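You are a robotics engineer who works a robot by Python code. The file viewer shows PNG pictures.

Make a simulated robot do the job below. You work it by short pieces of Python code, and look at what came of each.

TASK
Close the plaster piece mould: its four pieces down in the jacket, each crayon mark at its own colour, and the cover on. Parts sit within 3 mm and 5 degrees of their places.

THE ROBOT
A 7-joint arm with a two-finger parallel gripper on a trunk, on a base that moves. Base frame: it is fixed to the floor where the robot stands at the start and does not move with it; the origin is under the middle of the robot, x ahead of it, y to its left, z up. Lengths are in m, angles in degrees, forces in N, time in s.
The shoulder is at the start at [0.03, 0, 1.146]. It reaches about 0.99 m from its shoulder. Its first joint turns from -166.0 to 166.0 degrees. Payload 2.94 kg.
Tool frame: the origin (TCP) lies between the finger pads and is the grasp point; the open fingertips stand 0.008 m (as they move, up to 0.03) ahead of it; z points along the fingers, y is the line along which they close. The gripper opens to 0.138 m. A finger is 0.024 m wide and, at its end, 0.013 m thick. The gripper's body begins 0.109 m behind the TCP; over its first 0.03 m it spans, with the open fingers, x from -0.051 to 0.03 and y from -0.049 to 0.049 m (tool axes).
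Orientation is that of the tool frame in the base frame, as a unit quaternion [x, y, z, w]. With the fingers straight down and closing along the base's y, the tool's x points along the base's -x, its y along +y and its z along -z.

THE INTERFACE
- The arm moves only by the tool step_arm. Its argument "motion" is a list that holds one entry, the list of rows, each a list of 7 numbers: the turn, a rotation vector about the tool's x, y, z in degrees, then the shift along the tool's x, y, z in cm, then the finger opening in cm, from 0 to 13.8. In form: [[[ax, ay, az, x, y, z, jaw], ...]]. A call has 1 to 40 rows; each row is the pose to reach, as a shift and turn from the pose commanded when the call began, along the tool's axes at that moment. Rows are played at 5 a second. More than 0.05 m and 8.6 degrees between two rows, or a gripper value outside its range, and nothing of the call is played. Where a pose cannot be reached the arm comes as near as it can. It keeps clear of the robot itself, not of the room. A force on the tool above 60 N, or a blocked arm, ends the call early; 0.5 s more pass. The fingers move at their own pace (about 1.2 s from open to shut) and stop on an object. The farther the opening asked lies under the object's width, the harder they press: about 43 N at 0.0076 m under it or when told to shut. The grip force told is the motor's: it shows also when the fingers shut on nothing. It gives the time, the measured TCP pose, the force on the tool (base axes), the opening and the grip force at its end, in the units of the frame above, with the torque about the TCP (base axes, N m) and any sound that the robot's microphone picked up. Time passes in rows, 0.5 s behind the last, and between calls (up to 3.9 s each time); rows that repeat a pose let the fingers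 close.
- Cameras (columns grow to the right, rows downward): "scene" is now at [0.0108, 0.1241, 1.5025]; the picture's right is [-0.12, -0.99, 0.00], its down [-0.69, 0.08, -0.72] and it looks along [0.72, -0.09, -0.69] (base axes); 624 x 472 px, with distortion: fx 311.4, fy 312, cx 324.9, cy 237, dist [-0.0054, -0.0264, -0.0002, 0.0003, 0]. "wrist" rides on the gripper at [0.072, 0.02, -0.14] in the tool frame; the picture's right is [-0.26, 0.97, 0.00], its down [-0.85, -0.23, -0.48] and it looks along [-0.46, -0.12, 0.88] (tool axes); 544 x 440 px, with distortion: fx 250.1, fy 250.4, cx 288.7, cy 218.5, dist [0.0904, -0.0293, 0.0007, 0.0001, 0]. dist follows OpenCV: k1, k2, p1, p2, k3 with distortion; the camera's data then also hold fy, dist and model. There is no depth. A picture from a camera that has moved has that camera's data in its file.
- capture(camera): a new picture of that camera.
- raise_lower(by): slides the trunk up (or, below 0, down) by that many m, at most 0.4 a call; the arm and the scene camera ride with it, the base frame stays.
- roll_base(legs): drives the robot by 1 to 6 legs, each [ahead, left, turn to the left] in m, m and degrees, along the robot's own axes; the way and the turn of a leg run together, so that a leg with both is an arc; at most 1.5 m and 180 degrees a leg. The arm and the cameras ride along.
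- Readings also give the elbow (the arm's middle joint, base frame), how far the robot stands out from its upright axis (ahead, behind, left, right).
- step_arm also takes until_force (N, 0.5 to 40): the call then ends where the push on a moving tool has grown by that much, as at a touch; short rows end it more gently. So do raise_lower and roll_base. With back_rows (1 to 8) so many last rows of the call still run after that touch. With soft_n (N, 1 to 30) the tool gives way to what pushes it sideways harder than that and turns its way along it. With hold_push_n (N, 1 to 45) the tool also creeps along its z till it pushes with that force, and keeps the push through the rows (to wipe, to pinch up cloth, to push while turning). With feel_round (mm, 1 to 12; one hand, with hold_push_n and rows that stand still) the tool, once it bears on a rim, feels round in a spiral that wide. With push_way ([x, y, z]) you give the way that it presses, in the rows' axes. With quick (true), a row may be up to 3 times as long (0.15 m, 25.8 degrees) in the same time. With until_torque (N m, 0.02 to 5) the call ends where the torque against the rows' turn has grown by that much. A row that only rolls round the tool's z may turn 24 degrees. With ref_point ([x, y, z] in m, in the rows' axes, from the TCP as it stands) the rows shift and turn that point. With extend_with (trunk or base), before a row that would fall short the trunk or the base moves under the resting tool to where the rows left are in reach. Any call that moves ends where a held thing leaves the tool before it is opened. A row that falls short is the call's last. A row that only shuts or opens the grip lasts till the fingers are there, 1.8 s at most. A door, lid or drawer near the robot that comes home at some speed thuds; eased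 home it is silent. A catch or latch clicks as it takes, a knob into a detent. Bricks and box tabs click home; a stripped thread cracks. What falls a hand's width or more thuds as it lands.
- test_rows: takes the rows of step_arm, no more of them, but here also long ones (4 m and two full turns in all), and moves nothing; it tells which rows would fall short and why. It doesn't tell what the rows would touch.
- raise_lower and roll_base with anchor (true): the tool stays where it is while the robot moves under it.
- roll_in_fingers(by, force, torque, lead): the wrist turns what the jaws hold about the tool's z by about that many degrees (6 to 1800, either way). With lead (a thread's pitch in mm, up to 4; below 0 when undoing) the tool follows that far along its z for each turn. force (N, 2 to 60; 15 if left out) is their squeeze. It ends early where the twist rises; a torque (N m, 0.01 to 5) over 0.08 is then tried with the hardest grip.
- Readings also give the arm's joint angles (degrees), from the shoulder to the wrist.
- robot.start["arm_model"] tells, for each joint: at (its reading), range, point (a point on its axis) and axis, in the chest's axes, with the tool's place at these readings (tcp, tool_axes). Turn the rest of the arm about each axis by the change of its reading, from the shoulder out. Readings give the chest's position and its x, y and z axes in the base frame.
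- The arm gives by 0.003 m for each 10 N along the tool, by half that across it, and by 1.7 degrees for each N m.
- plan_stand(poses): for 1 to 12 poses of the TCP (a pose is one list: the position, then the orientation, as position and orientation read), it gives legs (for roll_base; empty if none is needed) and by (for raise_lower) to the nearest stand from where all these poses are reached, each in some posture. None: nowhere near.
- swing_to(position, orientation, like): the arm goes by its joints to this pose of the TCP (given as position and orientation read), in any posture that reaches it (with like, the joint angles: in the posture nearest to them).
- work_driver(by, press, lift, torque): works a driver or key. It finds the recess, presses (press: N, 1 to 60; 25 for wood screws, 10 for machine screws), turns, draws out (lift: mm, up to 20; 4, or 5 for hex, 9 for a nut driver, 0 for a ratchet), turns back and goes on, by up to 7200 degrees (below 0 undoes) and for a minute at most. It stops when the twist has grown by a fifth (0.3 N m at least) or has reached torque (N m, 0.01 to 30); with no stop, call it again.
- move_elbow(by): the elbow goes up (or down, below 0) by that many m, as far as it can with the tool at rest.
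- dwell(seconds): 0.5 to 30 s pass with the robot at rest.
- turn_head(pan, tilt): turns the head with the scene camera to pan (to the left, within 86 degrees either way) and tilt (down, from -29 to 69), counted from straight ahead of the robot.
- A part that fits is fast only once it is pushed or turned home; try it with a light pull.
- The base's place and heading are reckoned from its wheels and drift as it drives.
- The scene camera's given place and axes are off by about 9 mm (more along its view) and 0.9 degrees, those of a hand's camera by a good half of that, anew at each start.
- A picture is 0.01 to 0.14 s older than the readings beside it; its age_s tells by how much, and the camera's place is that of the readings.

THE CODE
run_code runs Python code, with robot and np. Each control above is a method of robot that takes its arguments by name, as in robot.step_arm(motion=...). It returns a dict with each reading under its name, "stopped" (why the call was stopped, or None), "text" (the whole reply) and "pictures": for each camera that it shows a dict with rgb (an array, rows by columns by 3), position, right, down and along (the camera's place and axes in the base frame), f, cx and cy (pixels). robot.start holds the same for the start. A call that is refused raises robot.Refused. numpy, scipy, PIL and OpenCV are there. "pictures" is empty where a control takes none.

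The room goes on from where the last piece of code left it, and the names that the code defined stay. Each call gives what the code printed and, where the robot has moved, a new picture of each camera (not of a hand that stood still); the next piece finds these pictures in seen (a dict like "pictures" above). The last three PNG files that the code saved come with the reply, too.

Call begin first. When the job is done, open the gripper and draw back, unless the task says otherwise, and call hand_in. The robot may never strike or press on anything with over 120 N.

Request:
begin()

```text
The code runs in /workdir/runs/start0.
time: 0.0
position: [0.3864, -0.2611, 1.2058]
orientation: [0.0, 1.0, 0.001, 0.0]
ft_force: [0.5, -0.3, 0.7]
wrist_torque: [0.05, 0.04, 0.0]
grip_width: 0.138
gripper_force: 0.1
joint angles: [27.7, 9.2, -9.8, 89.3, 1.6, 81.6, -37.7]
elbow: [0.1074, -0.0471, 1.4976]
trunk travel left (down, up): [-0.366, 0.088]
robot x, y, heading: [-0.0012, -0.0042, 0.1]
stands out: [0.438, 0.283, 0.283, 0.354]
chest position: [0.0006, -0.0013, 1.1448]
chest axes: [[1.0, 0.0, 0.0], [0.0, 1.0, 0.0], [0.0, 0.0, 1.0]]
head pan, tilt: [-6.9, 43.8]
at 0 s; pictures: scene, wrist
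```

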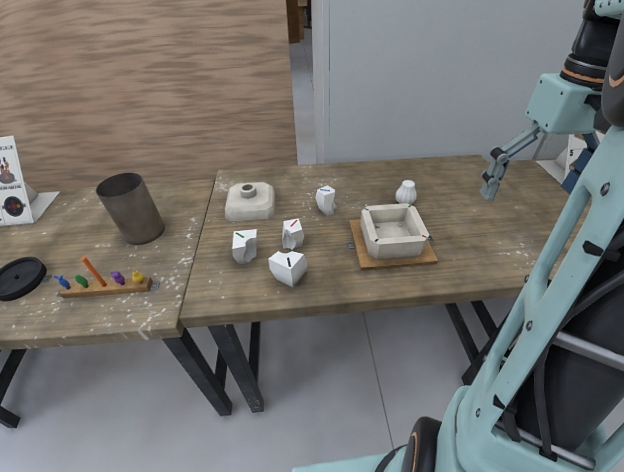

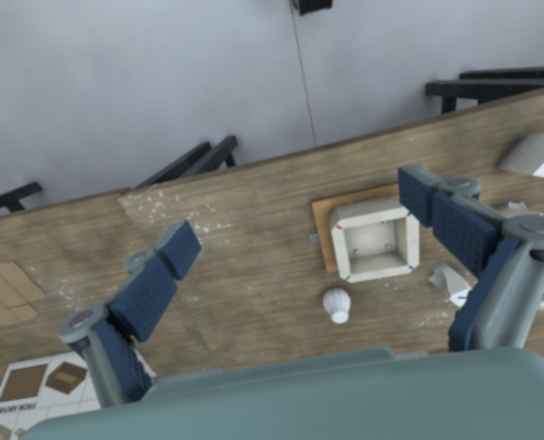

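```python
import numpy as np, cv2, os
from PIL import Image
s=robot.start
for k,v in s.items():
    if k!='pictures': print(k, v)
for k,p in s['pictures'].items():
    print(k,{a:(b if a!='rgb' else b.shape) for a,b in p.items()})
def crop(rgb,box,sc,name):
    im=Image.fromarray(rgb).crop(box)
    im=im.resize((int(im.width*sc),int(im.height*sc)),Image.LANCZOS); im.save(name)
crop(s['pictures']['scene']['rgb'],(200,160,460,300),5,'a.png')
crop(s['pictures']['wrist']['rgb'],(290,150,544,340),4,'b.png')
```

```text
stopped None
text time: 0.0
position: [0.3864, -0.2611, 1.2058]
orientation: [0.0, 1.0, 0.001, 0.0]
ft_force: [0.5, -0.3, 0.7]
wrist_torque: [0.05, 0.04, 0.0]
grip_width: 0.138
gripper_force: 0.1
joint angles: [27.7, 9.2, -9.8, 89.3, 1.6, 81.6, -37.7]
elbow: [0.1074, -0.0471, 1.4976]
trunk travel left (down, up): [-0.366, 0.088]
robot x, y, heading: [-0.0012, -0.0042, 0.1]
stands out: [0.438, 0.283, 0.283, 0.354]
chest position: [0.0006, -0.0013, 1.1448]
chest axes: [[1.0, 0.0, 0.0], [0.0, 1.0, 0.0], [0.0, 0.0, 1.0]]
head pan, tilt: [-6.9, 43.8]
time 0.0
position [0.3864, -0.2611, 1.2058]
orientation [0.0, 1.0, 0.001, 0.0]
ft_force [0.5, -0.3, 0.7]
wrist_torque [0.05, 0.04, 0.0]
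grip_width 0.138
gripper_force 0.1
joint angles [27.7, 9.2, -9.8, 89.3, 1.6, 81.6, -37.7]
elbow [0.1074, -0.0471, 1.4976]
trunk travel left (down, up) [-0.366, 0.088]
robot x, y, heading [-0.0012, -0.0042, 0.1]
stands out [0.438, 0.283, 0.283, 0.354]
chest position [0.0006, -0.0013, 1.1448]
chest axes [[1.0, 0.0, 0.0], [0.0, 1.0, 0.0], [0.0, 0.0, 1.0]]
head pan, tilt [-6.9, 43.8]
arm_model {'at': [27.75, 9.25, -9.8, 89.25, 1.58, 81.64, -37.65], 'range': [[-164.0, 164.0], [-84.0, 118.0], [-147.0, 147.0], [2.0, 147.0], [-164.0, 164.0], [-115.0, 115.0], [-172.0, 172.0]], 'point': [[0.03, 0.0, -0.14], [0.03, 0.0, 0.0], [0.0454, -0.0081, 0.1066], [0.108, -0.0476, 0.3499], [0.2002, -0.1176, 0.3674], [0.3866, -0.2614, 0.3328], [0.3866, -0.2614, 0.2628]], 'axis': [[0.0, 0.0, -1.0], [0.4656, 0.885, 0.0], [0.1423, -0.0748, 0.987], [0.6075, 0.7939, -0.0274], [0.7833, -0.6044, -0.1455], [0.6109, 0.7917, 0.0], [-0.0001, 0.0, -1.0]], 'slides': [False, False, False, False, False, False, False], 'tcp': [0.3866, -0.2614, 0.0608], 'tool_axes': [[-1.0, 0.0, 0.0001], [0.0, 1.0, 0.0], [-0.0001, 0.0, -1.0]]}
scene {'position': array([0.0108, 0.1241, 1.5025]), 'right': array([-0.1193, -0.9929,  0.    ]), 'down': array([-0.6877,  0.0826, -0.7213]), 'along': array([ 0.7161, -0.086 , -0.6927]), 'f': 311.4, 'cx': 324.9, 'cy': 237.0, 'fy': 312.0, 'dist': array([-0.0054, -0.0264, -0.0002,  0.0003,  0.    ]), 'model': 'radial', 'age_s': 0.102, 'rgb': (472, 624, 3)}
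wrist {'position': array([ 0.3135, -0.2412,  1.3457]), 'right': array([ 0.2623,  0.965 , -0.0015]), 'down': array([ 0.849 , -0.2301,  0.4756]), 'along': array([ 0.4586, -0.126 , -0.8796]), 'f': 250.1, 'cx': 288.7, 'cy': 218.5, 'fy': 250.4, 'dist': array([ 0.0904, -0.0293,  0.0007,  0.0001,  0.    ]), 'model': 'radial', 'age_s': 0.096, 'rgb': (440, 544, 3)}
at 0 s; pictures: a.png, b.png
```

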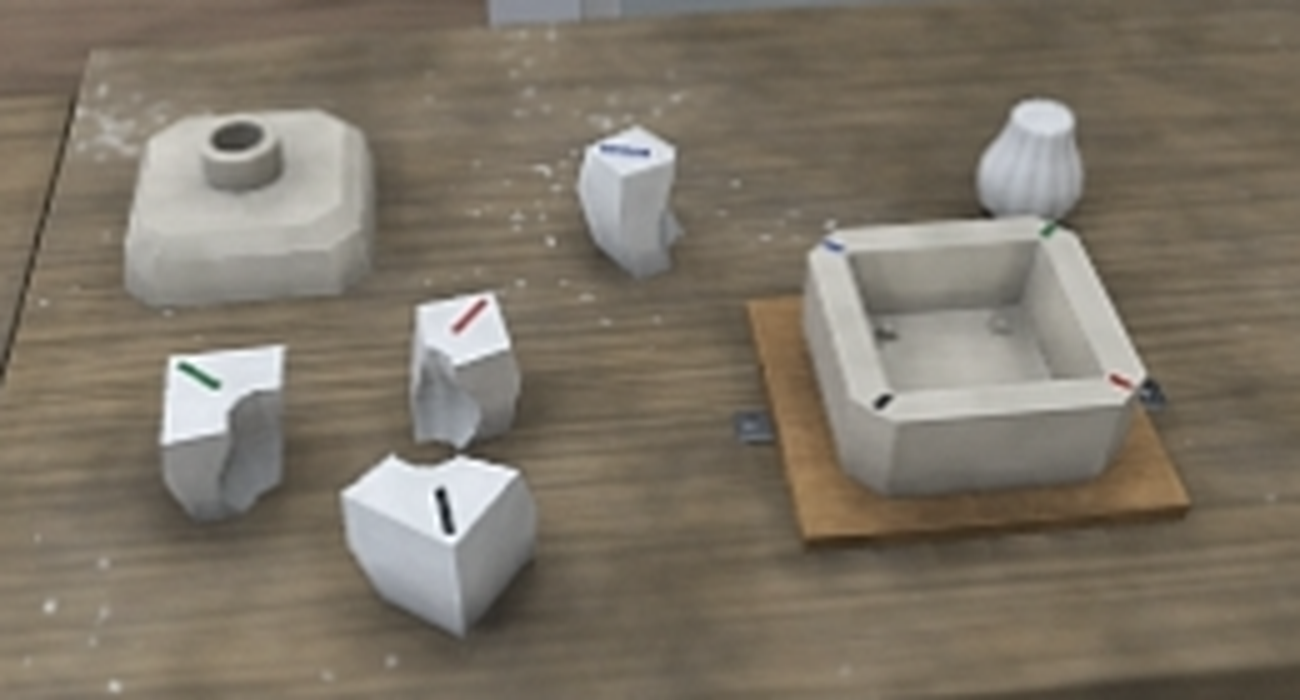

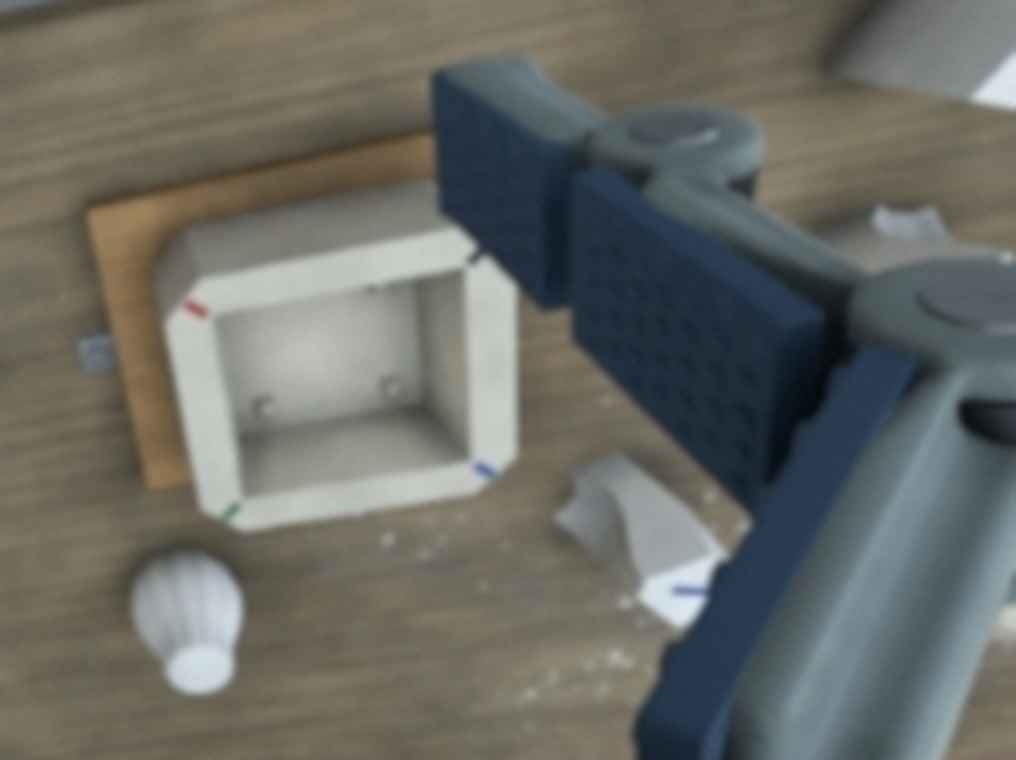

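```python
from scipy.spatial.transform import Rotation as Rot
from PIL import ImageDraw
import pickle
def Kof(p): return np.array([[p['f'],0,p['cx']],[0,p.get('fy',p['f']),p['cy']],[0,0,1.]])
def Rof(p):
    M=np.array([p['right'],p['down'],p['along']],float).T
    u,_,vt=np.linalg.svd(M); return u@vt
def ray(p,uv):
    n=cv2.undistortPoints(np.array(uv,float).reshape(-1,1,2),Kof(p),np.array(p['dist'],float)).reshape(-1,2)
    d=np.c_[n,np.ones(len(n))]@Rof(p).T
    d/=np.linalg.norm(d,axis=1,keepdims=True)
    return d if len(d)>1 else d[0]
def proj(p,X):
    X=np.array(X,float).reshape(-1,3)
    c=(X-np.array(p['position']))@Rof(p)
    uv,_=cv2.projectPoints(c,np.zeros(3),np.zeros(3),Kof(p),np.array(p['dist'],float))
    return uv.reshape(-1,2)
def onz(p,uv,z):
    d=np.atleast_2d(ray(p,uv)); o=np.array(p['position'])
    r=o+d*((z-o[2])/d[:,2])[:,None]
    return r if len(r)>1 else r[0]
def tri(obs):
    A=np.zeros((3,3));b=np.zeros(3)
    for p,uv in obs:
        d=ray(p,uv);M=np.eye(3)-np.outer(d,d);A+=M;b+=M@np.array(p['position'])
    X=np.linalg.solve(A,b)
    return X,[np.round(proj(p,X)[0]-uv,1) for p,uv in obs]
np.set_printoptions(precision=4,suppress=True,linewidth=150)
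S0=s['pictures']['scene'];W0=s['pictures']['wrist']
a=lambda x,y:(200+x/5-.5,160+y/5-.5)
b=lambda x,y:(290+x/4-.5,150+y/4-.5)
for n,u,v in [('red',a(1121,382),b(196,310)),('green',a(1049,230),b(232,512)),('blue',a(832,245),b(484,468)),('black',a(883,401),b(474,257)),('vasetop',a(1043,117),b(199,668)),('board',a(1189,505),b(88,210))]:
    print(n,*tri([(S0,u),(W0,v)]))
```

```text
red [ 0.5783 -0.2123  0.9247] [array([0.4, 0.6]), array([0.6, 0.8])]
green [ 0.7113 -0.2156  0.9229] [array([0.3, 0.8]), array([0.6, 1.1])]
blue [ 0.7153 -0.084   0.921 ] [array([0.3, 0.8]), array([0.7, 1. ])]
black [ 0.5847 -0.0829  0.9207] [array([0.1, 0.3]), array([0.3, 0.3])]
vasetop [ 0.8386 -0.2546  0.9134] [array([0.3, 1.1]), array([0.7, 1.5])]
board [ 0.5418 -0.2526  0.8617] [array([0.4, 0.5]), array([0.6, 0.6])]
at 0 s; pictures: none, as the robot has not moved
```

```python
for n,u,z in [('green',a(215,390),.935),('red',a(465,325),.935),('black',a(440,495),.935),('blue',a(630,152),.935),('cover',a(240,138),.93),('edgeL',(181,317),.85),('edgeR',(520,288),.85),('leg',(257,410),0),('leg',(225,414),0),('leg',(470,384),0)]:
    print(n,onz(S0,u,z))
print(tri([(S0,a(604,149)),(W0,b(705,592))]),tri([(S0,a(650,153)),(W0,b(672,590))]))
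q=[0,1,0,0]
print(robot.plan_stand(poses=[[0.65,-0.15,0.93]+q,[0.78,0.05,0.90]+q,[0.78,0.25,0.9]+q,[0.55,0.2,0.9]+q,[0.78,0.25,1.05]+q])['text'])
```

```text
green [0.6215 0.2689 0.935 ]
red [0.6572 0.1361 0.935 ]
black [0.5329 0.1539 0.935 ]
blue [0.8077 0.0265 0.935 ]
cover [0.8596 0.2706 0.93  ]
edgeL [0.4523 0.4183 0.85  ]
edgeR [ 0.4351 -0.4376  0.85  ]
leg [0.503  0.3682 0.    ]
leg [0.5023 0.508  0.    ]
leg [ 0.495  -0.6203  0.    ]
(array([0.8553, 0.0374, 0.902 ]), [array([0.2, 0.7]), array([0.7, 1. ])]) (array([0.8302, 0.0106, 0.9161]), [array([0.1, 0.2]), array([0.2, 0.3])])
legs: [[0.225, 0.15, 0.0]]
by: 0.0
at 0 s; pictures: scene, wrist
```

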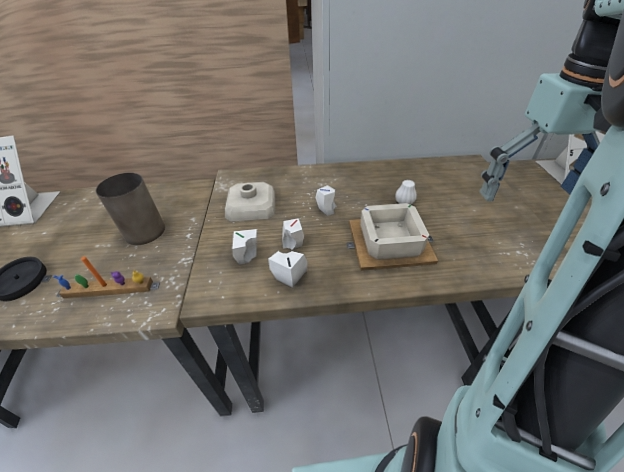

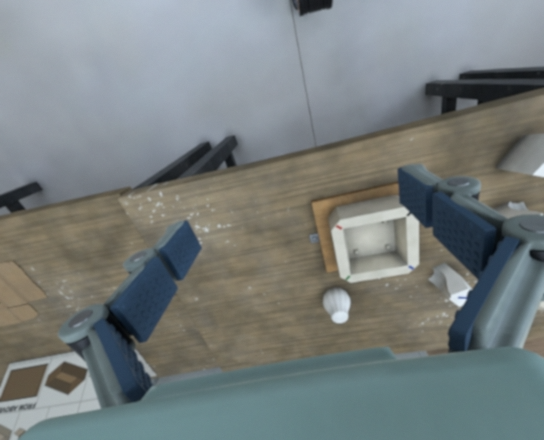

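```python
r=robot.turn_head(pan=10,tilt=69)
print(r['text'])
```

```text
time: 1.3
position: [0.3864, -0.2611, 1.2058]
orientation: [0.0, 1.0, 0.001, 0.0]
ft_force: [-0.3, 0.2, -0.3]
wrist_torque: [0.04, 0.0, -0.02]
grip_width: 0.138
gripper_force: 0.1
joint angles: [27.7, 9.3, -9.8, 89.3, 1.6, 81.6, -37.7]
elbow: [0.1074, -0.0471, 1.4976]
trunk travel left (down, up): [-0.366, 0.088]
robot x, y, heading: [-0.0012, -0.0042, 0.1]
stands out: [0.438, 0.283, 0.283, 0.354]
chest position: [0.0006, -0.0013, 1.1448]
chest axes: [[1.0, 0.0, 0.0], [0.0, 1.0, 0.0], [0.0, 0.0, 1.0]]
head pan, tilt: [9.9, 68.7]
at 1 s; pictures: scene, wrist
```

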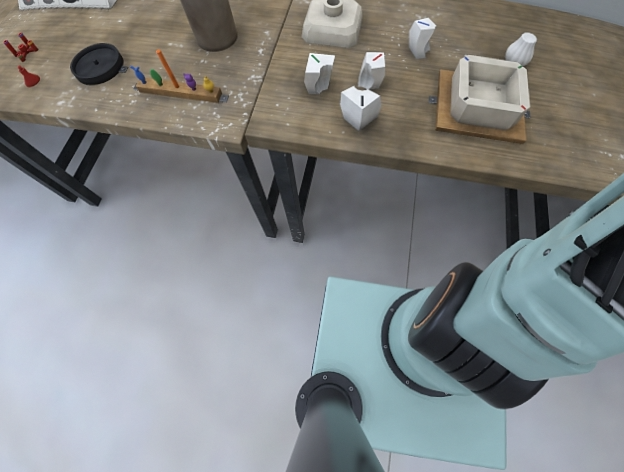

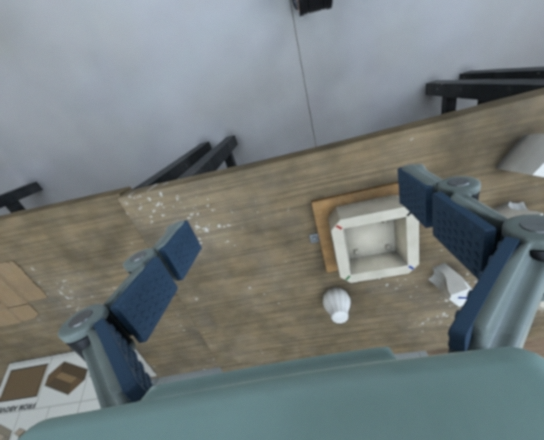

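```python
S1=seen['scene']
r=robot.roll_base(legs=[[0.21,0.03,0]])
print(r['text'])
r=robot.turn_head(pan=-5,tilt=52)
print(r['text'])
```

```text
time: 3.2
position: [0.6006, -0.2299, 1.2063]
orientation: [-0.002, 1.0, 0.0, 0.0]
ft_force: [0.7, 0.1, -0.4]
wrist_torque: [0.0, -0.01, -0.03]
grip_width: 0.138
gripper_force: 0.0
joint angles: [27.7, 9.3, -9.8, 89.2, 1.6, 81.6, -37.7]
elbow: [0.323, -0.0185, 1.4951]
trunk travel left (down, up): [-0.366, 0.088]
robot x, y, heading: [0.2111, 0.0332, 0.3]
stands out: [0.438, 0.283, 0.283, 0.354]
chest position: [0.2139, 0.0313, 1.1465]
chest axes: [[1.0, 0.0043, -0.0001], [-0.0043, 1.0, -0.0001], [0.0001, 0.0001, 1.0]]
head pan, tilt: [9.9, 68.7]
time: 4.4
position: [0.6011, -0.2299, 1.2064]
orientation: [-0.002, 1.0, 0.0, 0.0]
ft_force: [1.0, 0.8, 0.4]
wrist_torque: [0.02, -0.01, 0.04]
grip_width: 0.138
gripper_force: 0.1
joint angles: [27.7, 9.2, -9.8, 89.3, 1.6, 81.6, -37.7]
elbow: [0.323, -0.0185, 1.4951]
trunk travel left (down, up): [-0.366, 0.088]
robot x, y, heading: [0.2144, 0.031, 0.3]
stands out: [0.438, 0.283, 0.283, 0.354]
chest position: [0.2144, 0.0313, 1.1465]
chest axes: [[1.0, 0.0043, 0.0], [-0.0043, 1.0, 0.0], [0.0, 0.0, 1.0]]
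head pan, tilt: [-5.1, 51.9]
at 4 s; pictures: scene, wrist
```

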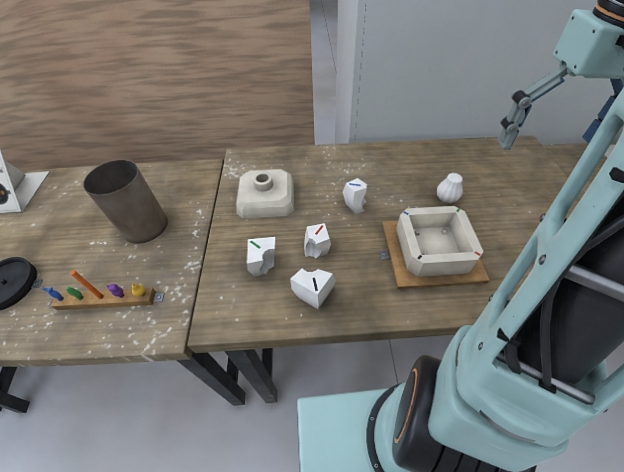

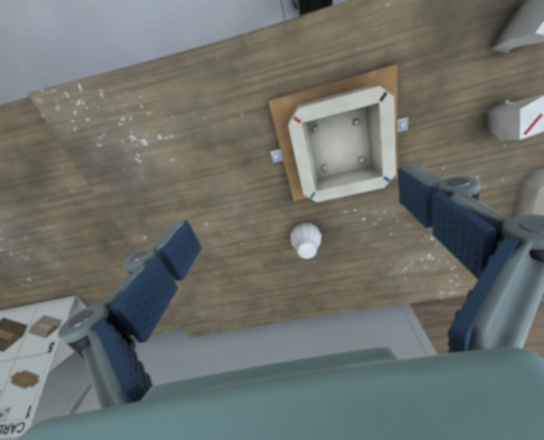

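```python
S2=seen['scene'];W2=seen['wrist']
last=r
def pose():
    return np.array(last['position'],float), Rot.from_quat(last['orientation'])
def Rdown(yaw,tilt=0):
    # yaw 0: tool x=-X, y=+Y ; tilt about tool y
    return Rot.from_euler('z',yaw,degrees=True)*Rot.from_quat([0,1,0,0])*Rot.from_euler('y',tilt,degrees=True)
JAW=13.8
def mkrows(P,R,jaw,step=0.035,astep=7.5,hold=0,p0=None,R0=None):
    if p0 is None: p0,R0=pose()
    d=R0.inv().apply(np.array(P,float)-p0); rv=(R0.inv()*R).as_rotvec(degrees=True)
    n=int(max(1,np.ceil(np.linalg.norm(d)/step),np.ceil(np.linalg.norm(rv)/astep)))
    rows=[list(map(float,np.r_[rv*i/n,d*100*i/n,jaw])) for i in range(1,n+1)]
    return rows+[rows[-1]]*hold
def brief(r):
    R=Rot.from_quat(r['orientation']);M=R.as_matrix()
    yaw=np.degrees(np.arctan2(-M[0,1],M[1,1]))
    extra=[l for l in r['text'].split('\n') if l.split(':')[0] not in ('time','position','orientation','ft_force','wrist_torque','grip_width','gripper_force','joint angles','elbow','trunk travel left (down, up)','robot x, y, heading','stands out','chest position','chest axes','head pan, tilt')]
    print('t',r['time'],'p',r['position'],'yaw %.1f'%yaw,'z',np.round(M[:,2],3),'F',r['ft_force'],'T',r['wrist_torque'],'w',r['grip_width'],'gf',r['gripper_force'],'q',r['joint angles'],'chest',r['chest position'],'stop',r['stopped'],extra)
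def move(P=None,R=None,jaw=None,step=0.035,astep=7.5,hold=1,quiet=False,**kw):
    global last,JAW
    p0,R0=pose()
    if P is None:P=p0
    if R is None:R=R0
    if jaw is not None: JAW=jaw
    rows=mkrows(P,R,JAW,step,astep,hold)
    assert len(rows)<=40,len(rows)
    last=robot.step_arm(motion=[rows],**kw)
    if not quiet or last['stopped']: brief(last)
    return last
def test(P,R):
    print(robot.test_rows(motion=[mkrows(P,R,JAW,step=0.1,astep=20)])['text'])
VIEWS=[]
def snap(cam='wrist',tag=''):
    r=robot.capture(camera=cam); p=dict(r['pictures'][cam]); p['tcp']=np.array(last['position']);p['q']=np.array(last['orientation']);p['tag']=tag;p['cam']=cam
    VIEWS.append(p); print('view',len(VIEWS)-1,cam,tag); return p
def show(p,name,sc=2,box=None):
    rgb=p['rgb']
    if box is None: box=(0,0,rgb.shape[1],rgb.shape[0])
    crop(rgb,box,sc,name)
move([0.65,-0.149,1.03],Rdown(0),hold=2)
p=snap(tag='jacket'); show(p,'a.png')
print(last['text'])
```

```text
t 6.1 p [0.65, -0.1478, 1.0311] yaw 0.3 z [ 0.  0. -1.] F [0.4, -0.4, -0.7] T [-0.02, 0.03, 0.0] w 0.138 gf 0.1 q [19.5, 17.3, -5.3, 108.3, 1.9, 54.4, -25.7] chest [0.2143, 0.0313, 1.1465] stop None ['mean force: [0.37, -0.04, -0.61]', "joints allow a turn about the tool's z of: [250.0, -200.0]"]
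view 0 wrist jacket
time: 6.1
position: [0.65, -0.1478, 1.0311]
orientation: [-0.003, 1.0, 0.0, 0.0]
ft_force: [0.4, -0.4, -0.7]
mean force: [0.37, -0.04, -0.61]
wrist_torque: [-0.02, 0.03, 0.0]
grip_width: 0.138
gripper_force: 0.1
joint angles: [19.5, 17.3, -5.3, 108.3, 1.9, 54.4, -25.7]
elbow: [0.3729, -0.0157, 1.4785]
joints allow a turn about the tool's z of: [250.0, -200.0]
trunk travel left (down, up): [-0.366, 0.088]
robot x, y, heading: [0.2144, 0.031, 0.3]
stands out: [0.486, 0.283, 0.283, 0.283]
chest position: [0.2143, 0.0313, 1.1465]
chest axes: [[1.0, 0.0043, 0.0001], [-0.0043, 1.0, -0.0001], [-0.0001, 0.0001, 1.0]]
head pan, tilt: [-5.1, 51.9]
at 6 s; pictures: scene, wrist, a.png
```

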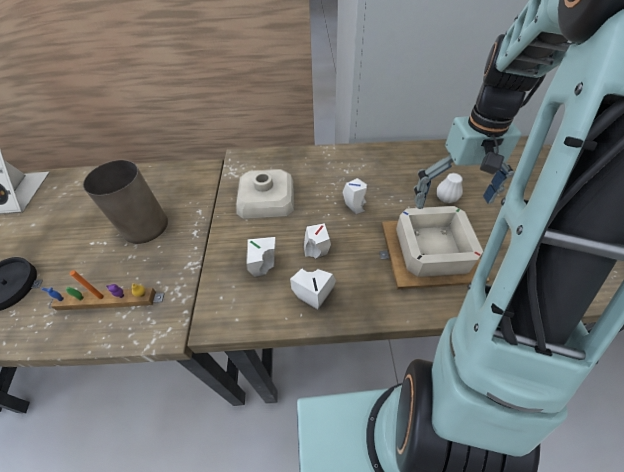

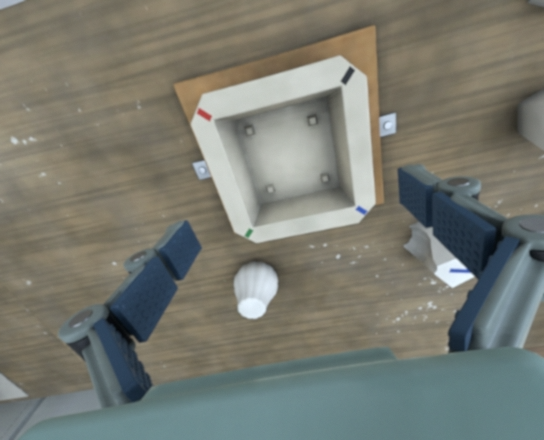

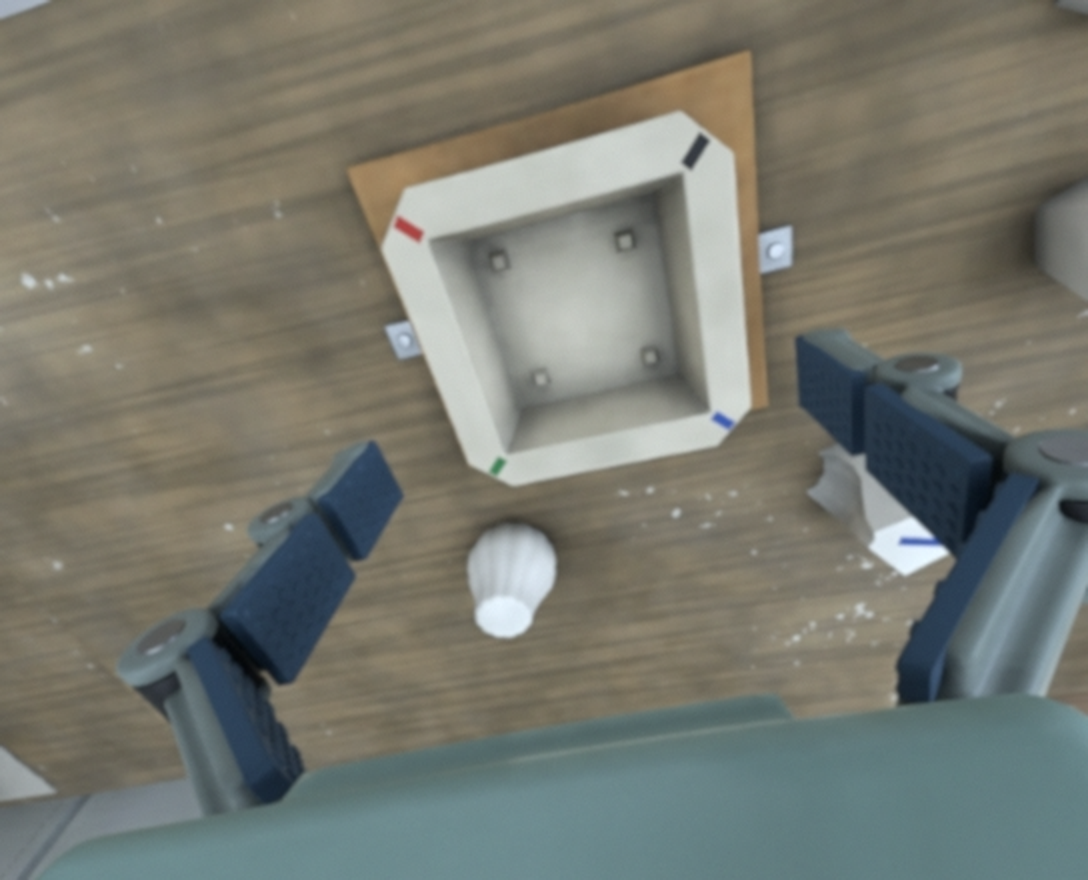

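```python
JC=np.array([0.65,-0.149,0.92])
for yaw,z in [(50,1.0),(110,1.0),(170,1.02)]:
    off=Rdown(yaw).apply([-0.02,0,0])
    move([JC[0]+off[0],JC[1]+off[1],z],Rdown(yaw),hold=3)
    snap(tag='jacket%d'%yaw)
def sheet(idx,name,cols=2,sc=1.5):
    ims=[Image.fromarray(VIEWS[i]['rgb']) for i in idx]
    w,h=ims[0].size; rows=(len(ims)+cols-1)//cols
    S=Image.new('RGB',(w*cols,h*rows))
    for k,im in enumerate(ims):
        ImageDraw.Draw(im).text((5,5),str(idx[k]),fill=(255,255,0)); S.paste(im,((k%cols)*w,(k//cols)*h))
    S.resize((int(S.width*sc),int(S.height*sc)),Image.LANCZOS).save(name)
sheet([0,1,2,3],'a.png')
```

```text
t 8.1 p [0.6638, -0.1336, 0.9985] yaw 49.8 z [-0.004  0.    -1.   ] F [-0.3, -1.0, -0.1] T [-0.01, -0.01, -0.01] w 0.138 gf 0.1 q [25.0, 21.2, 4.0, 108.7, -2.0, 50.3, -69.6] chest [0.2144, 0.0313, 1.1465] stop None ['mean force: [0.14, -0.2, -0.23]', "joints allow a turn about the tool's z of: [290.0, -150.0]"]
view 1 wrist jacket50
t 10.6 p [0.6435, -0.1312, 1.0002] yaw 109.6 z [ 0.003 -0.002 -1.   ] F [0.3, -0.9, -0.1] T [0.0, 0.02, 0.0] w 0.138 gf 0.1 q [35.5, 18.5, 15.4, 113.3, -6.5, 48.7, -126.1] chest [0.2156, 0.0308, 1.1461] stop None ['mean force: [0.08, -0.18, -0.05]', "joints allow a turn about the tool's z of: [360.0, -90.0]"]
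view 2 wrist jacket110
t 13.1 p [0.6284, -0.1454, 1.0206] yaw 170.5 z [ 0.     0.002 -1.   ] F [-0.7, -0.8, -0.2] T [-0.01, -0.02, -0.05] w 0.138 gf 0.1 q [72.1, 24.8, 57.3, 113.1, -25.1, 55.6, -172.7] chest [0.2155, 0.0308, 1.1462] stop None ['mean force: [-0.37, 0.1, 0.2]', "joints allow a turn about the tool's z of: [360.0, -30.0]"]
view 3 wrist jacket170
at 13 s; pictures: scene, wrist, a.png
```

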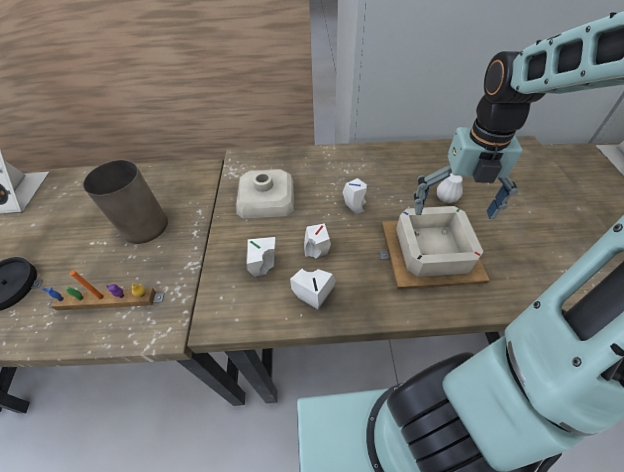

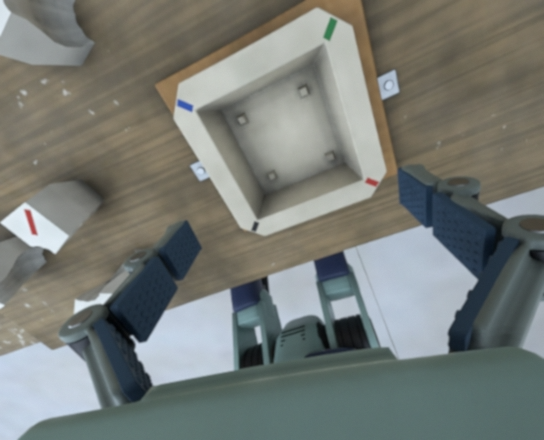

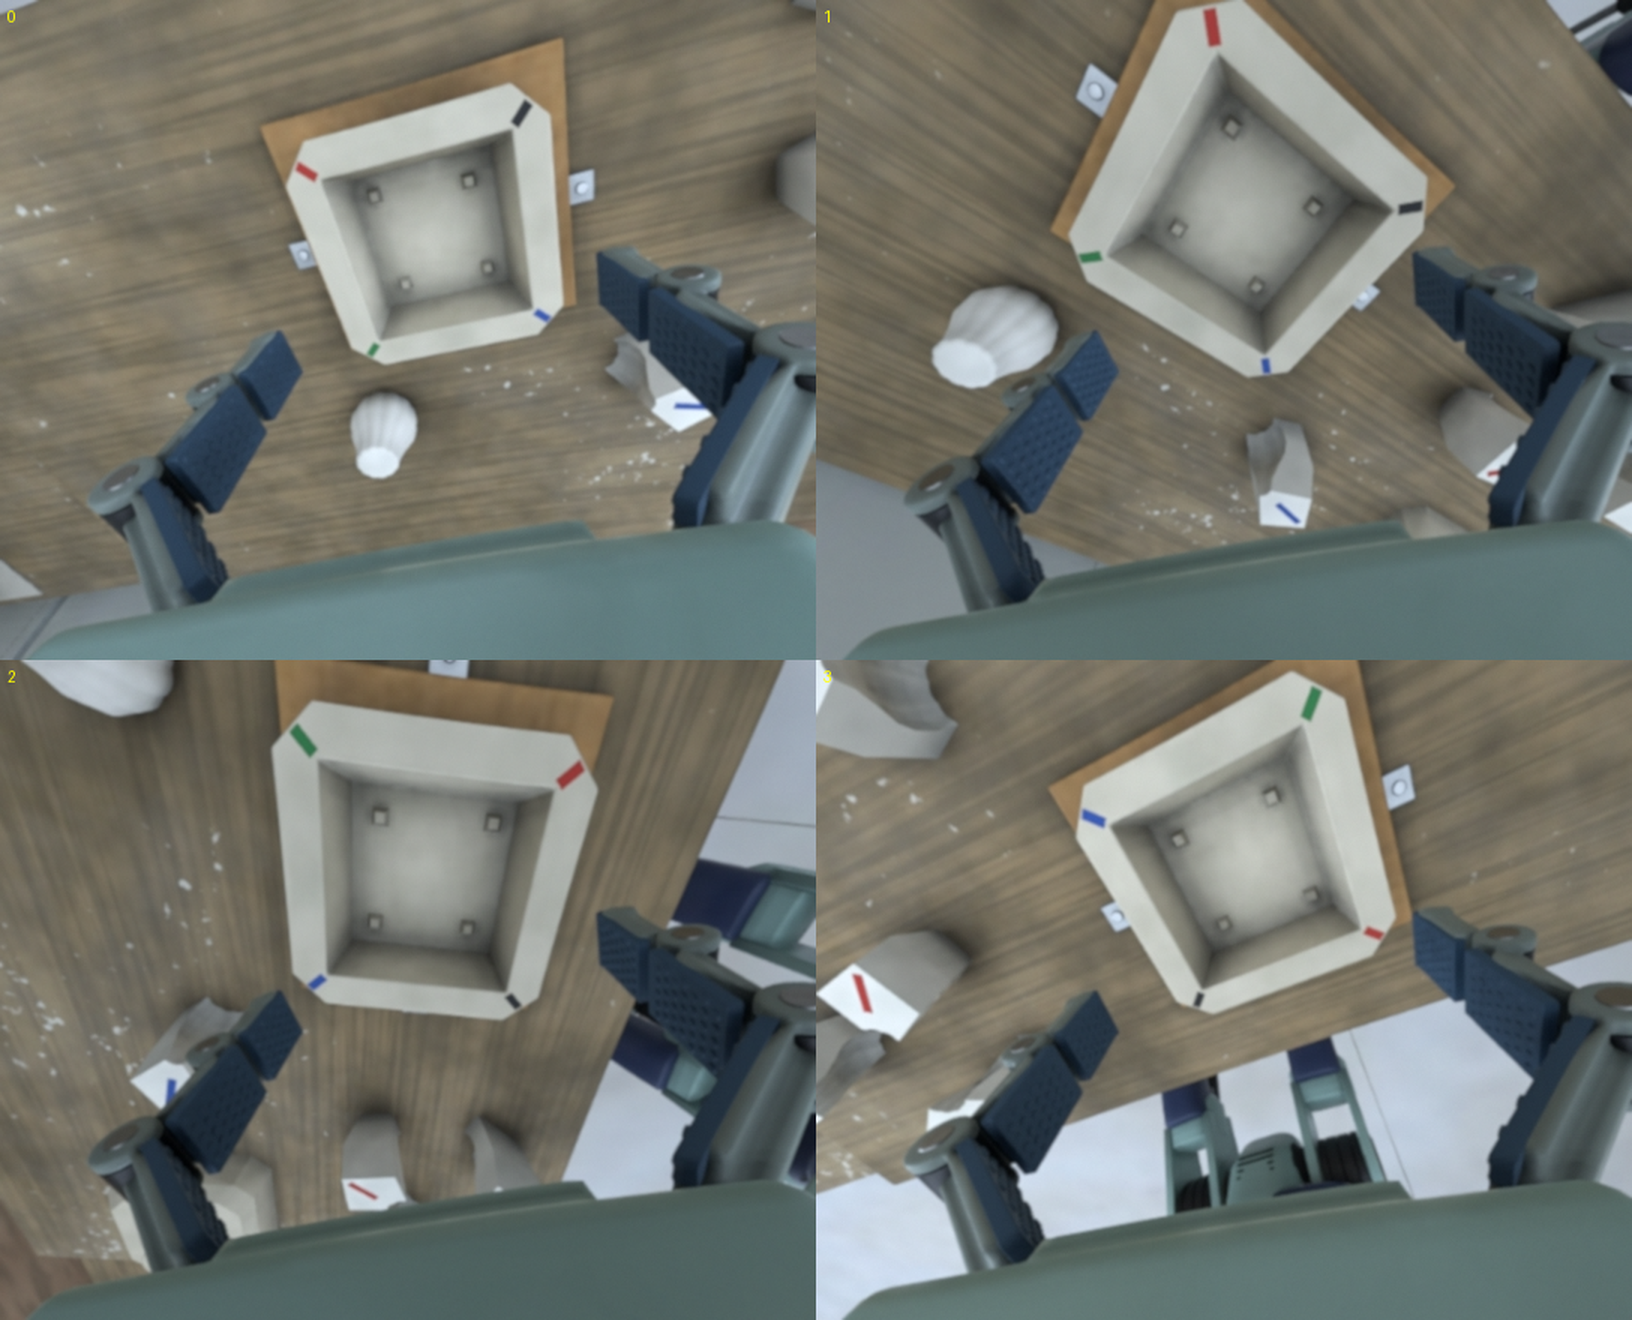

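```python
move([JC[0],JC[1],1.04],Rdown(60),hold=0,quiet=True)
for yaw,tilt,z,o in [(-10,0,1.09,[-0.06,0.02,0]),(-60,0,1.0,[-0.04,0,0]),(-120,0,1.01,[-0.04,0,0]),(-90,22,1.02,[0,0,0]),(-40,-15,1.02,[0,0,0]),(0,22,1.02,[0,0,0])]:
    off=Rdown(yaw).apply(o)
    move([JC[0]+off[0],JC[1]+off[1],z],Rdown(yaw,tilt),hold=3)
    snap(tag='jacket%d'%yaw)
sheet([4,5,6,7,8,9],'a.png',cols=3,sc=1.1)
```

```text
t 19.2 p [0.7135, -0.1405, 1.0913] yaw -10.1 z [-0.    -0.004 -1.   ] F [0.9, 0.2, 0.0] T [-0.01, -0.01, -0.01] w 0.138 gf 0.1 q [36.1, 22.7, 20.9, 91.6, -8.9, 67.2, -3.0] chest [0.2156, 0.0308, 1.1466] stop None ['mean force: [0.15, 0.63, 0.17]', "joints allow a turn about the tool's z of: [190.0, -210.0]"]
view 4 wrist jacket-10
t 21.3 p [0.6705, -0.1815, 0.9979] yaw -59.6 z [ 0.002 -0.001 -1.   ] F [1.0, 0.5, -0.7] T [0.02, -0.02, -0.01] w 0.138 gf 0.1 q [35.2, 24.7, 10.7, 103.9, -5.7, 51.9, 37.9] chest [0.214, 0.0316, 1.1456] stop None ['mean force: [0.09, 0.06, -0.02]', "joints allow a turn about the tool's z of: [190.0, -250.0]"]
view 5 wrist jacket-60
t 23.8 p [0.6295, -0.1853, 1.0116] yaw -120.0 z [ 0.  0. -1.] F [-0.4, 0.9, 0.3] T [-0.02, -0.02, 0.02] w 0.138 gf 0.0 q [27.2, 18.7, -2.7, 110.2, 1.1, 51.1, 89.8] chest [0.2139, 0.0316, 1.1456] stop None ['mean force: [0.25, 0.19, 0.0]', "joints allow a turn about the tool's z of: [90.0, -310.0]"]
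view 6 wrist jacket-120
t 25.7 p [0.6512, -0.1486, 1.0194] yaw -90.1 z [-0.002  0.377 -0.926] F [-0.9, 0.1, 0.4] T [0.05, -0.02, -0.02] w 0.138 gf 0.0 q [42.0, 27.0, 9.0, 99.5, 15.4, 67.0, 49.1] chest [0.2139, 0.0312, 1.1451] stop None ['mean force: [-0.08, 0.68, 0.06]', "joints allow a turn about the tool's z of: [140.0, -290.0]"]
view 7 wrist jacket-90
t 28.7 p [0.6481, -0.1499, 1.0191] yaw -39.9 z [ 0.201 -0.172 -0.964] F [-0.4, -0.1, 0.3] T [0.05, -0.04, -0.02] w 0.138 gf 0.1 q [32.0, 9.8, 11.5, 123.0, -12.8, 33.7, 29.1] chest [0.2139, 0.0312, 1.1451] stop None ['mean force: [0.15, 0.04, -0.19]', "joints allow a turn about the tool's z of: [150.0, -250.0]"]
view 8 wrist jacket-40
t 31.0 p [0.6494, -0.1499, 1.0194] yaw -0.0 z [-0.375  0.    -0.927] F [0.0, 0.1, 0.2] T [0.02, 0.0, 0.01] w 0.138 gf 0.0 q [33.2, 34.0, 18.8, 89.3, -16.2, 80.4, -9.2] chest [0.214, 0.0312, 1.1453] stop None ['mean force: [0.17, -0.18, 0.35]', "joints allow a turn about the tool's z of: [240.0, -200.0]"]
view 9 wrist jacket0
at 31 s; pictures: scene, wrist, a.png
```

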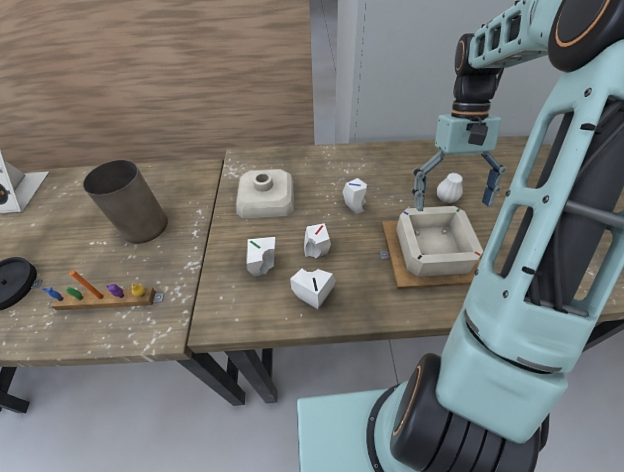

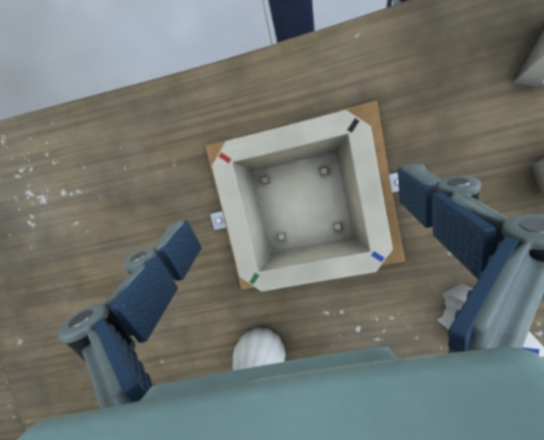

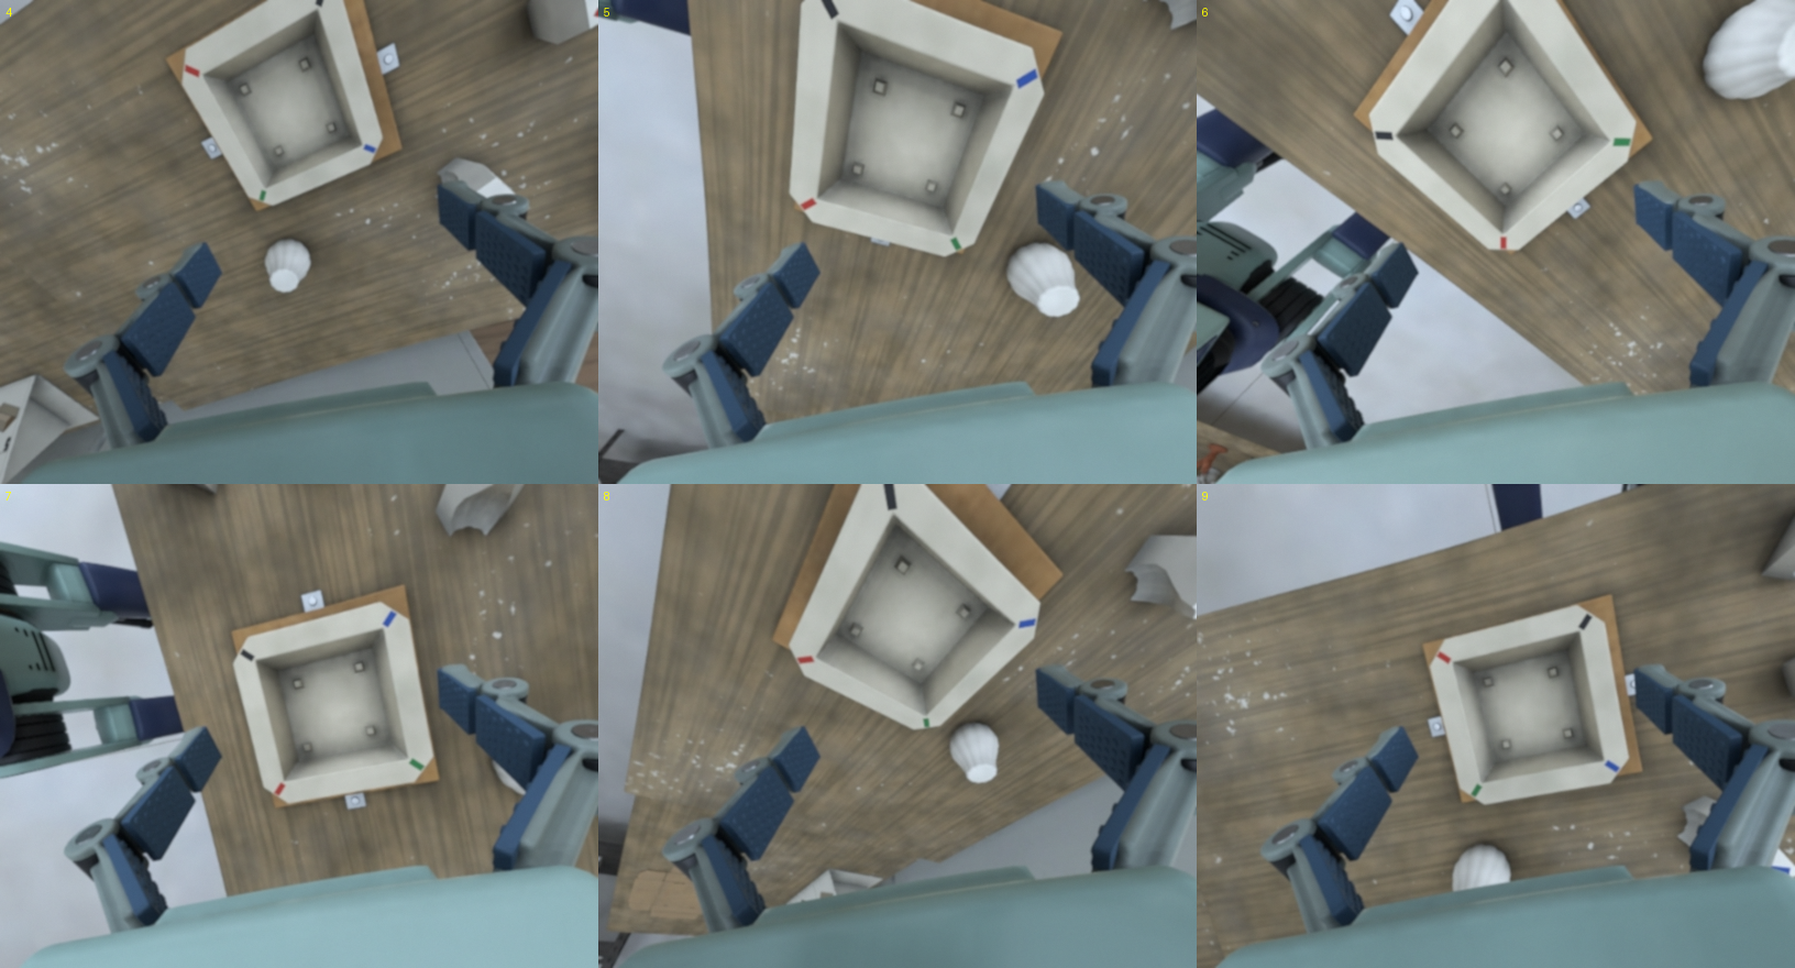

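```python
from scipy.optimize import least_squares
from scipy import ndimage as ndi
M0={'red':[0.5783,-0.2123,0.921],'green':[0.7113,-0.2156,0.921],'blue':[0.7153,-0.084,0.921],'black':[0.5847,-0.0829,0.921]}
def findmark(p,uv,col,rad=22):
    im=p['rgb'].astype(float);H,W=im.shape[:2]
    u,v=map(int,np.round(uv))
    if not(0<=u<W and 0<=v<H): return None
    x0,x1,y0,y1=max(0,u-rad),min(W,u+rad+1),max(0,v-rad),min(H,v+rad+1)
    c=im[y0:y1,x0:x1];R_,G_,B_=c[...,0],c[...,1],c[...,2]
    if col=='red': sc=R_-G_-0.8*np.clip(G_-B_,0,None)*1.5
    elif col=='green': sc=G_-R_
    elif col=='blue': sc=B_-R_
    else: sc=170-c.max(2)
    sc=ndi.gaussian_filter(sc,0.5)
    bg=np.median(sc) if col!='black' else -10
    th=(sc.max()+bg)/2 if col!='black' else sc.max()*0.7
    lab,n=ndi.label(sc>th);k=lab.flat[np.argmax(sc)]
    m=lab==k;yy,xx=np.nonzero(m)
    if (yy.min()+y0)<=1 or (xx.min()+x0)<=0: return None
    w=(sc-th)[m]**0.5
    return np.array([x0+(xx*w).sum()/w.sum(),y0+(yy*w).sum()/w.sum()])
OBS=[]
for i in range(10):
    for c,X in M0.items():
        uv=findmark(VIEWS[i],proj(VIEWS[i],X)[0],c,rad=16)
        if uv is not None: OBS.append((i,c,uv))
def corr(p,he):
    q=dict(p);R=Rof(p);q['position']=np.array(p['position'])+R@he[:3]
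    R2=R@Rot.from_rotvec(he[3:6]).as_matrix();q['right'],q['down'],q['along']=R2.T
    return q
cols=list(M0)
def res(x,OBS):
    he=x[:6];X=x[6:].reshape(4,3)
    return np.concatenate([proj(corr(VIEWS[i],he),X[cols.index(c)])[0]-uv for i,c,uv in OBS]+[he[:3]/0.005*0.5,he[3:]/0.01*0.5])
x0=np.r_[np.zeros(6),np.array([M0[c] for c in cols]).ravel()]
f=least_squares(res,x0,args=(OBS,),loss='soft_l1',x_scale=0.01)
print(f.x[:3],np.degrees(f.x[3:6]));print(f.x[6:].reshape(4,3))
for o,e in zip(OBS,f.fun.reshape(-1,2)): print(o[0],o[1],o[2].round(1),e.round(1))
```

```text
[-0.001  -0.0003  0.0005] [-0.2815 -0.2708  0.0213]
[[ 0.5839 -0.2103  0.9244]
 [ 0.7122 -0.2137  0.925 ]
 [ 0.7161 -0.0857  0.9247]
 [ 0.5882 -0.0821  0.925 ]]
0 red [203.8 114.1] [-0.  -0.6]
0 green [248.4 232.7] [ 0.4 -0.4]
0 blue [361.  209.9] [ 0.1 -0.5]
0 black [347.3  75.2] [ 0.2 -0.1]
1 red [263.5  16.1] [0.4 0.8]
1 green [182.7 171.1] [0.3 0.4]
1 blue [299.6 243.5] [0.4 0. ]
1 black [395.9 138. ] [0.3 0.1]
2 red [380.   76.3] [-0.5 -0.9]
2 green [201.8  53.2] [-1.2 -0.4]
2 blue [211.  214.4] [-0.8 -0.2]
2 black [341.8 227.3] [-0.7 -0.3]
3 red [371.4 181.8] [0.9 0.3]
3 green [329.8  28.6] [0.8 0.3]
3 blue [184.6 105.2] [0.3 0. ]
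3 black [254.7 226.1] [0.5 0.3]
4 red [174.3  64. ] [-0.4  0.2]
4 green [238.4 177.3] [-0.3  0.1]
4 blue [335.6 134.6] [-0.7  0.5]
5 red [190.6 185.1] [-1.  -0.2]
5 green [324.6 221.1] [-0.5 -0.1]
5 blue [389.3  71.1] [-0.4 -0.1]
6 red [278.4 220.3] [0.1 0.3]
6 green [386.  128.6] [0.  0.2]
6 black [170.  122.9] [0.  0.1]
7 red [253.9 276.9] [-0.3 -0.1]
7 green [378.3 254.6] [-0.5 -0.1]
7 blue [353.6 122.2] [-0.2 -0.1]
7 black [224.3 155.2] [-0.3 -0.1]
8 red [188.  159.3] [ 1.5 -0.2]
8 green [297.9 216.5] [ 1.  -0.4]
8 blue [389.5 126.2] [0.6 0.1]
9 red [224.5 157.2] [-0.   0.1]
9 green [253.9 278. ] [0.2 0.3]
9 blue [377.3 256.1] [0.1 0.2]
9 black [352.9 124.9] [-0.   0.4]
at 31 s; pictures: none, as the robot has not moved
```

```python
HE=f.x[:6].copy(); MK=f.x[6:].reshape(4,3).copy()
JC=MK.mean(0); JY=-1.7
def cv(i): return corr(VIEWS[i],HE) if VIEWS[i]['cam']=='wrist' else VIEWS[i]
def ortho(p,c,z,half=0.09,res=0.00025,yaw=0):
    # image up = local +x, image left = local +y
    n=int(2*half/res);g=(np.arange(n)+.5)*res-half
    lx,ly=np.meshgrid(-g,-g,indexing='ij')
    cs,sn=np.cos(np.radians(yaw)),np.sin(np.radians(yaw))
    X=np.stack([c[0]+cs*lx-sn*ly,c[1]+sn*lx+cs*ly,np.full_like(lx,z)],-1)
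    uv=proj(p,X.reshape(-1,3)).reshape(n,n,2).astype(np.float32)
    return cv2.remap(p['rgb'],uv[...,0],uv[...,1],cv2.INTER_CUBIC)
def grid(im,half,res,stepm=0.01,txt=''):
    im=Image.fromarray(np.ascontiguousarray(im));d=ImageDraw.Draw(im,'RGBA');n=im.width
    for k in range(-int(half/stepm),int(half/stepm)+1):
        t=n/2-k*stepm/res
        col=(255,255,0,110) if k==0 else (0,255,255,50)
        d.line([(t,0),(t,n)],fill=col);d.line([(0,t),(n,t)],fill=col)
        d.text((t+1,0),str(int(round(k*stepm*1000))),fill=(255,255,0,255));d.text((0,t),str(int(round(k*stepm*1000))),fill=(255,255,0,255))
    d.text((30,20),txt,fill=(255,0,0,255))
    return np.array(im)
def tile(ims,name,cols=2):
    h,w=ims[0].shape[:2];rows=(len(ims)+cols-1)//cols
    S=np.zeros((h*rows,w*cols,3),np.uint8)
    for k,im in enumerate(ims): S[(k//cols)*h:(k//cols+1)*h,(k%cols)*w:(k%cols+1)*w]=im
    Image.fromarray(S).save(name)
ims=[]
for z in [0.9247,0.883,0.877,0.871]:
    m=np.mean([ortho(cv(i),JC,z,yaw=JY).astype(float) for i in [0,1,2,3,5,6,7,9]],0).astype(np.uint8)
    ims.append(grid(m,0.09,0.00025,txt=str(z)))
tile(ims,'a.png')
```

```text
at 31 s; pictures: a.png
```

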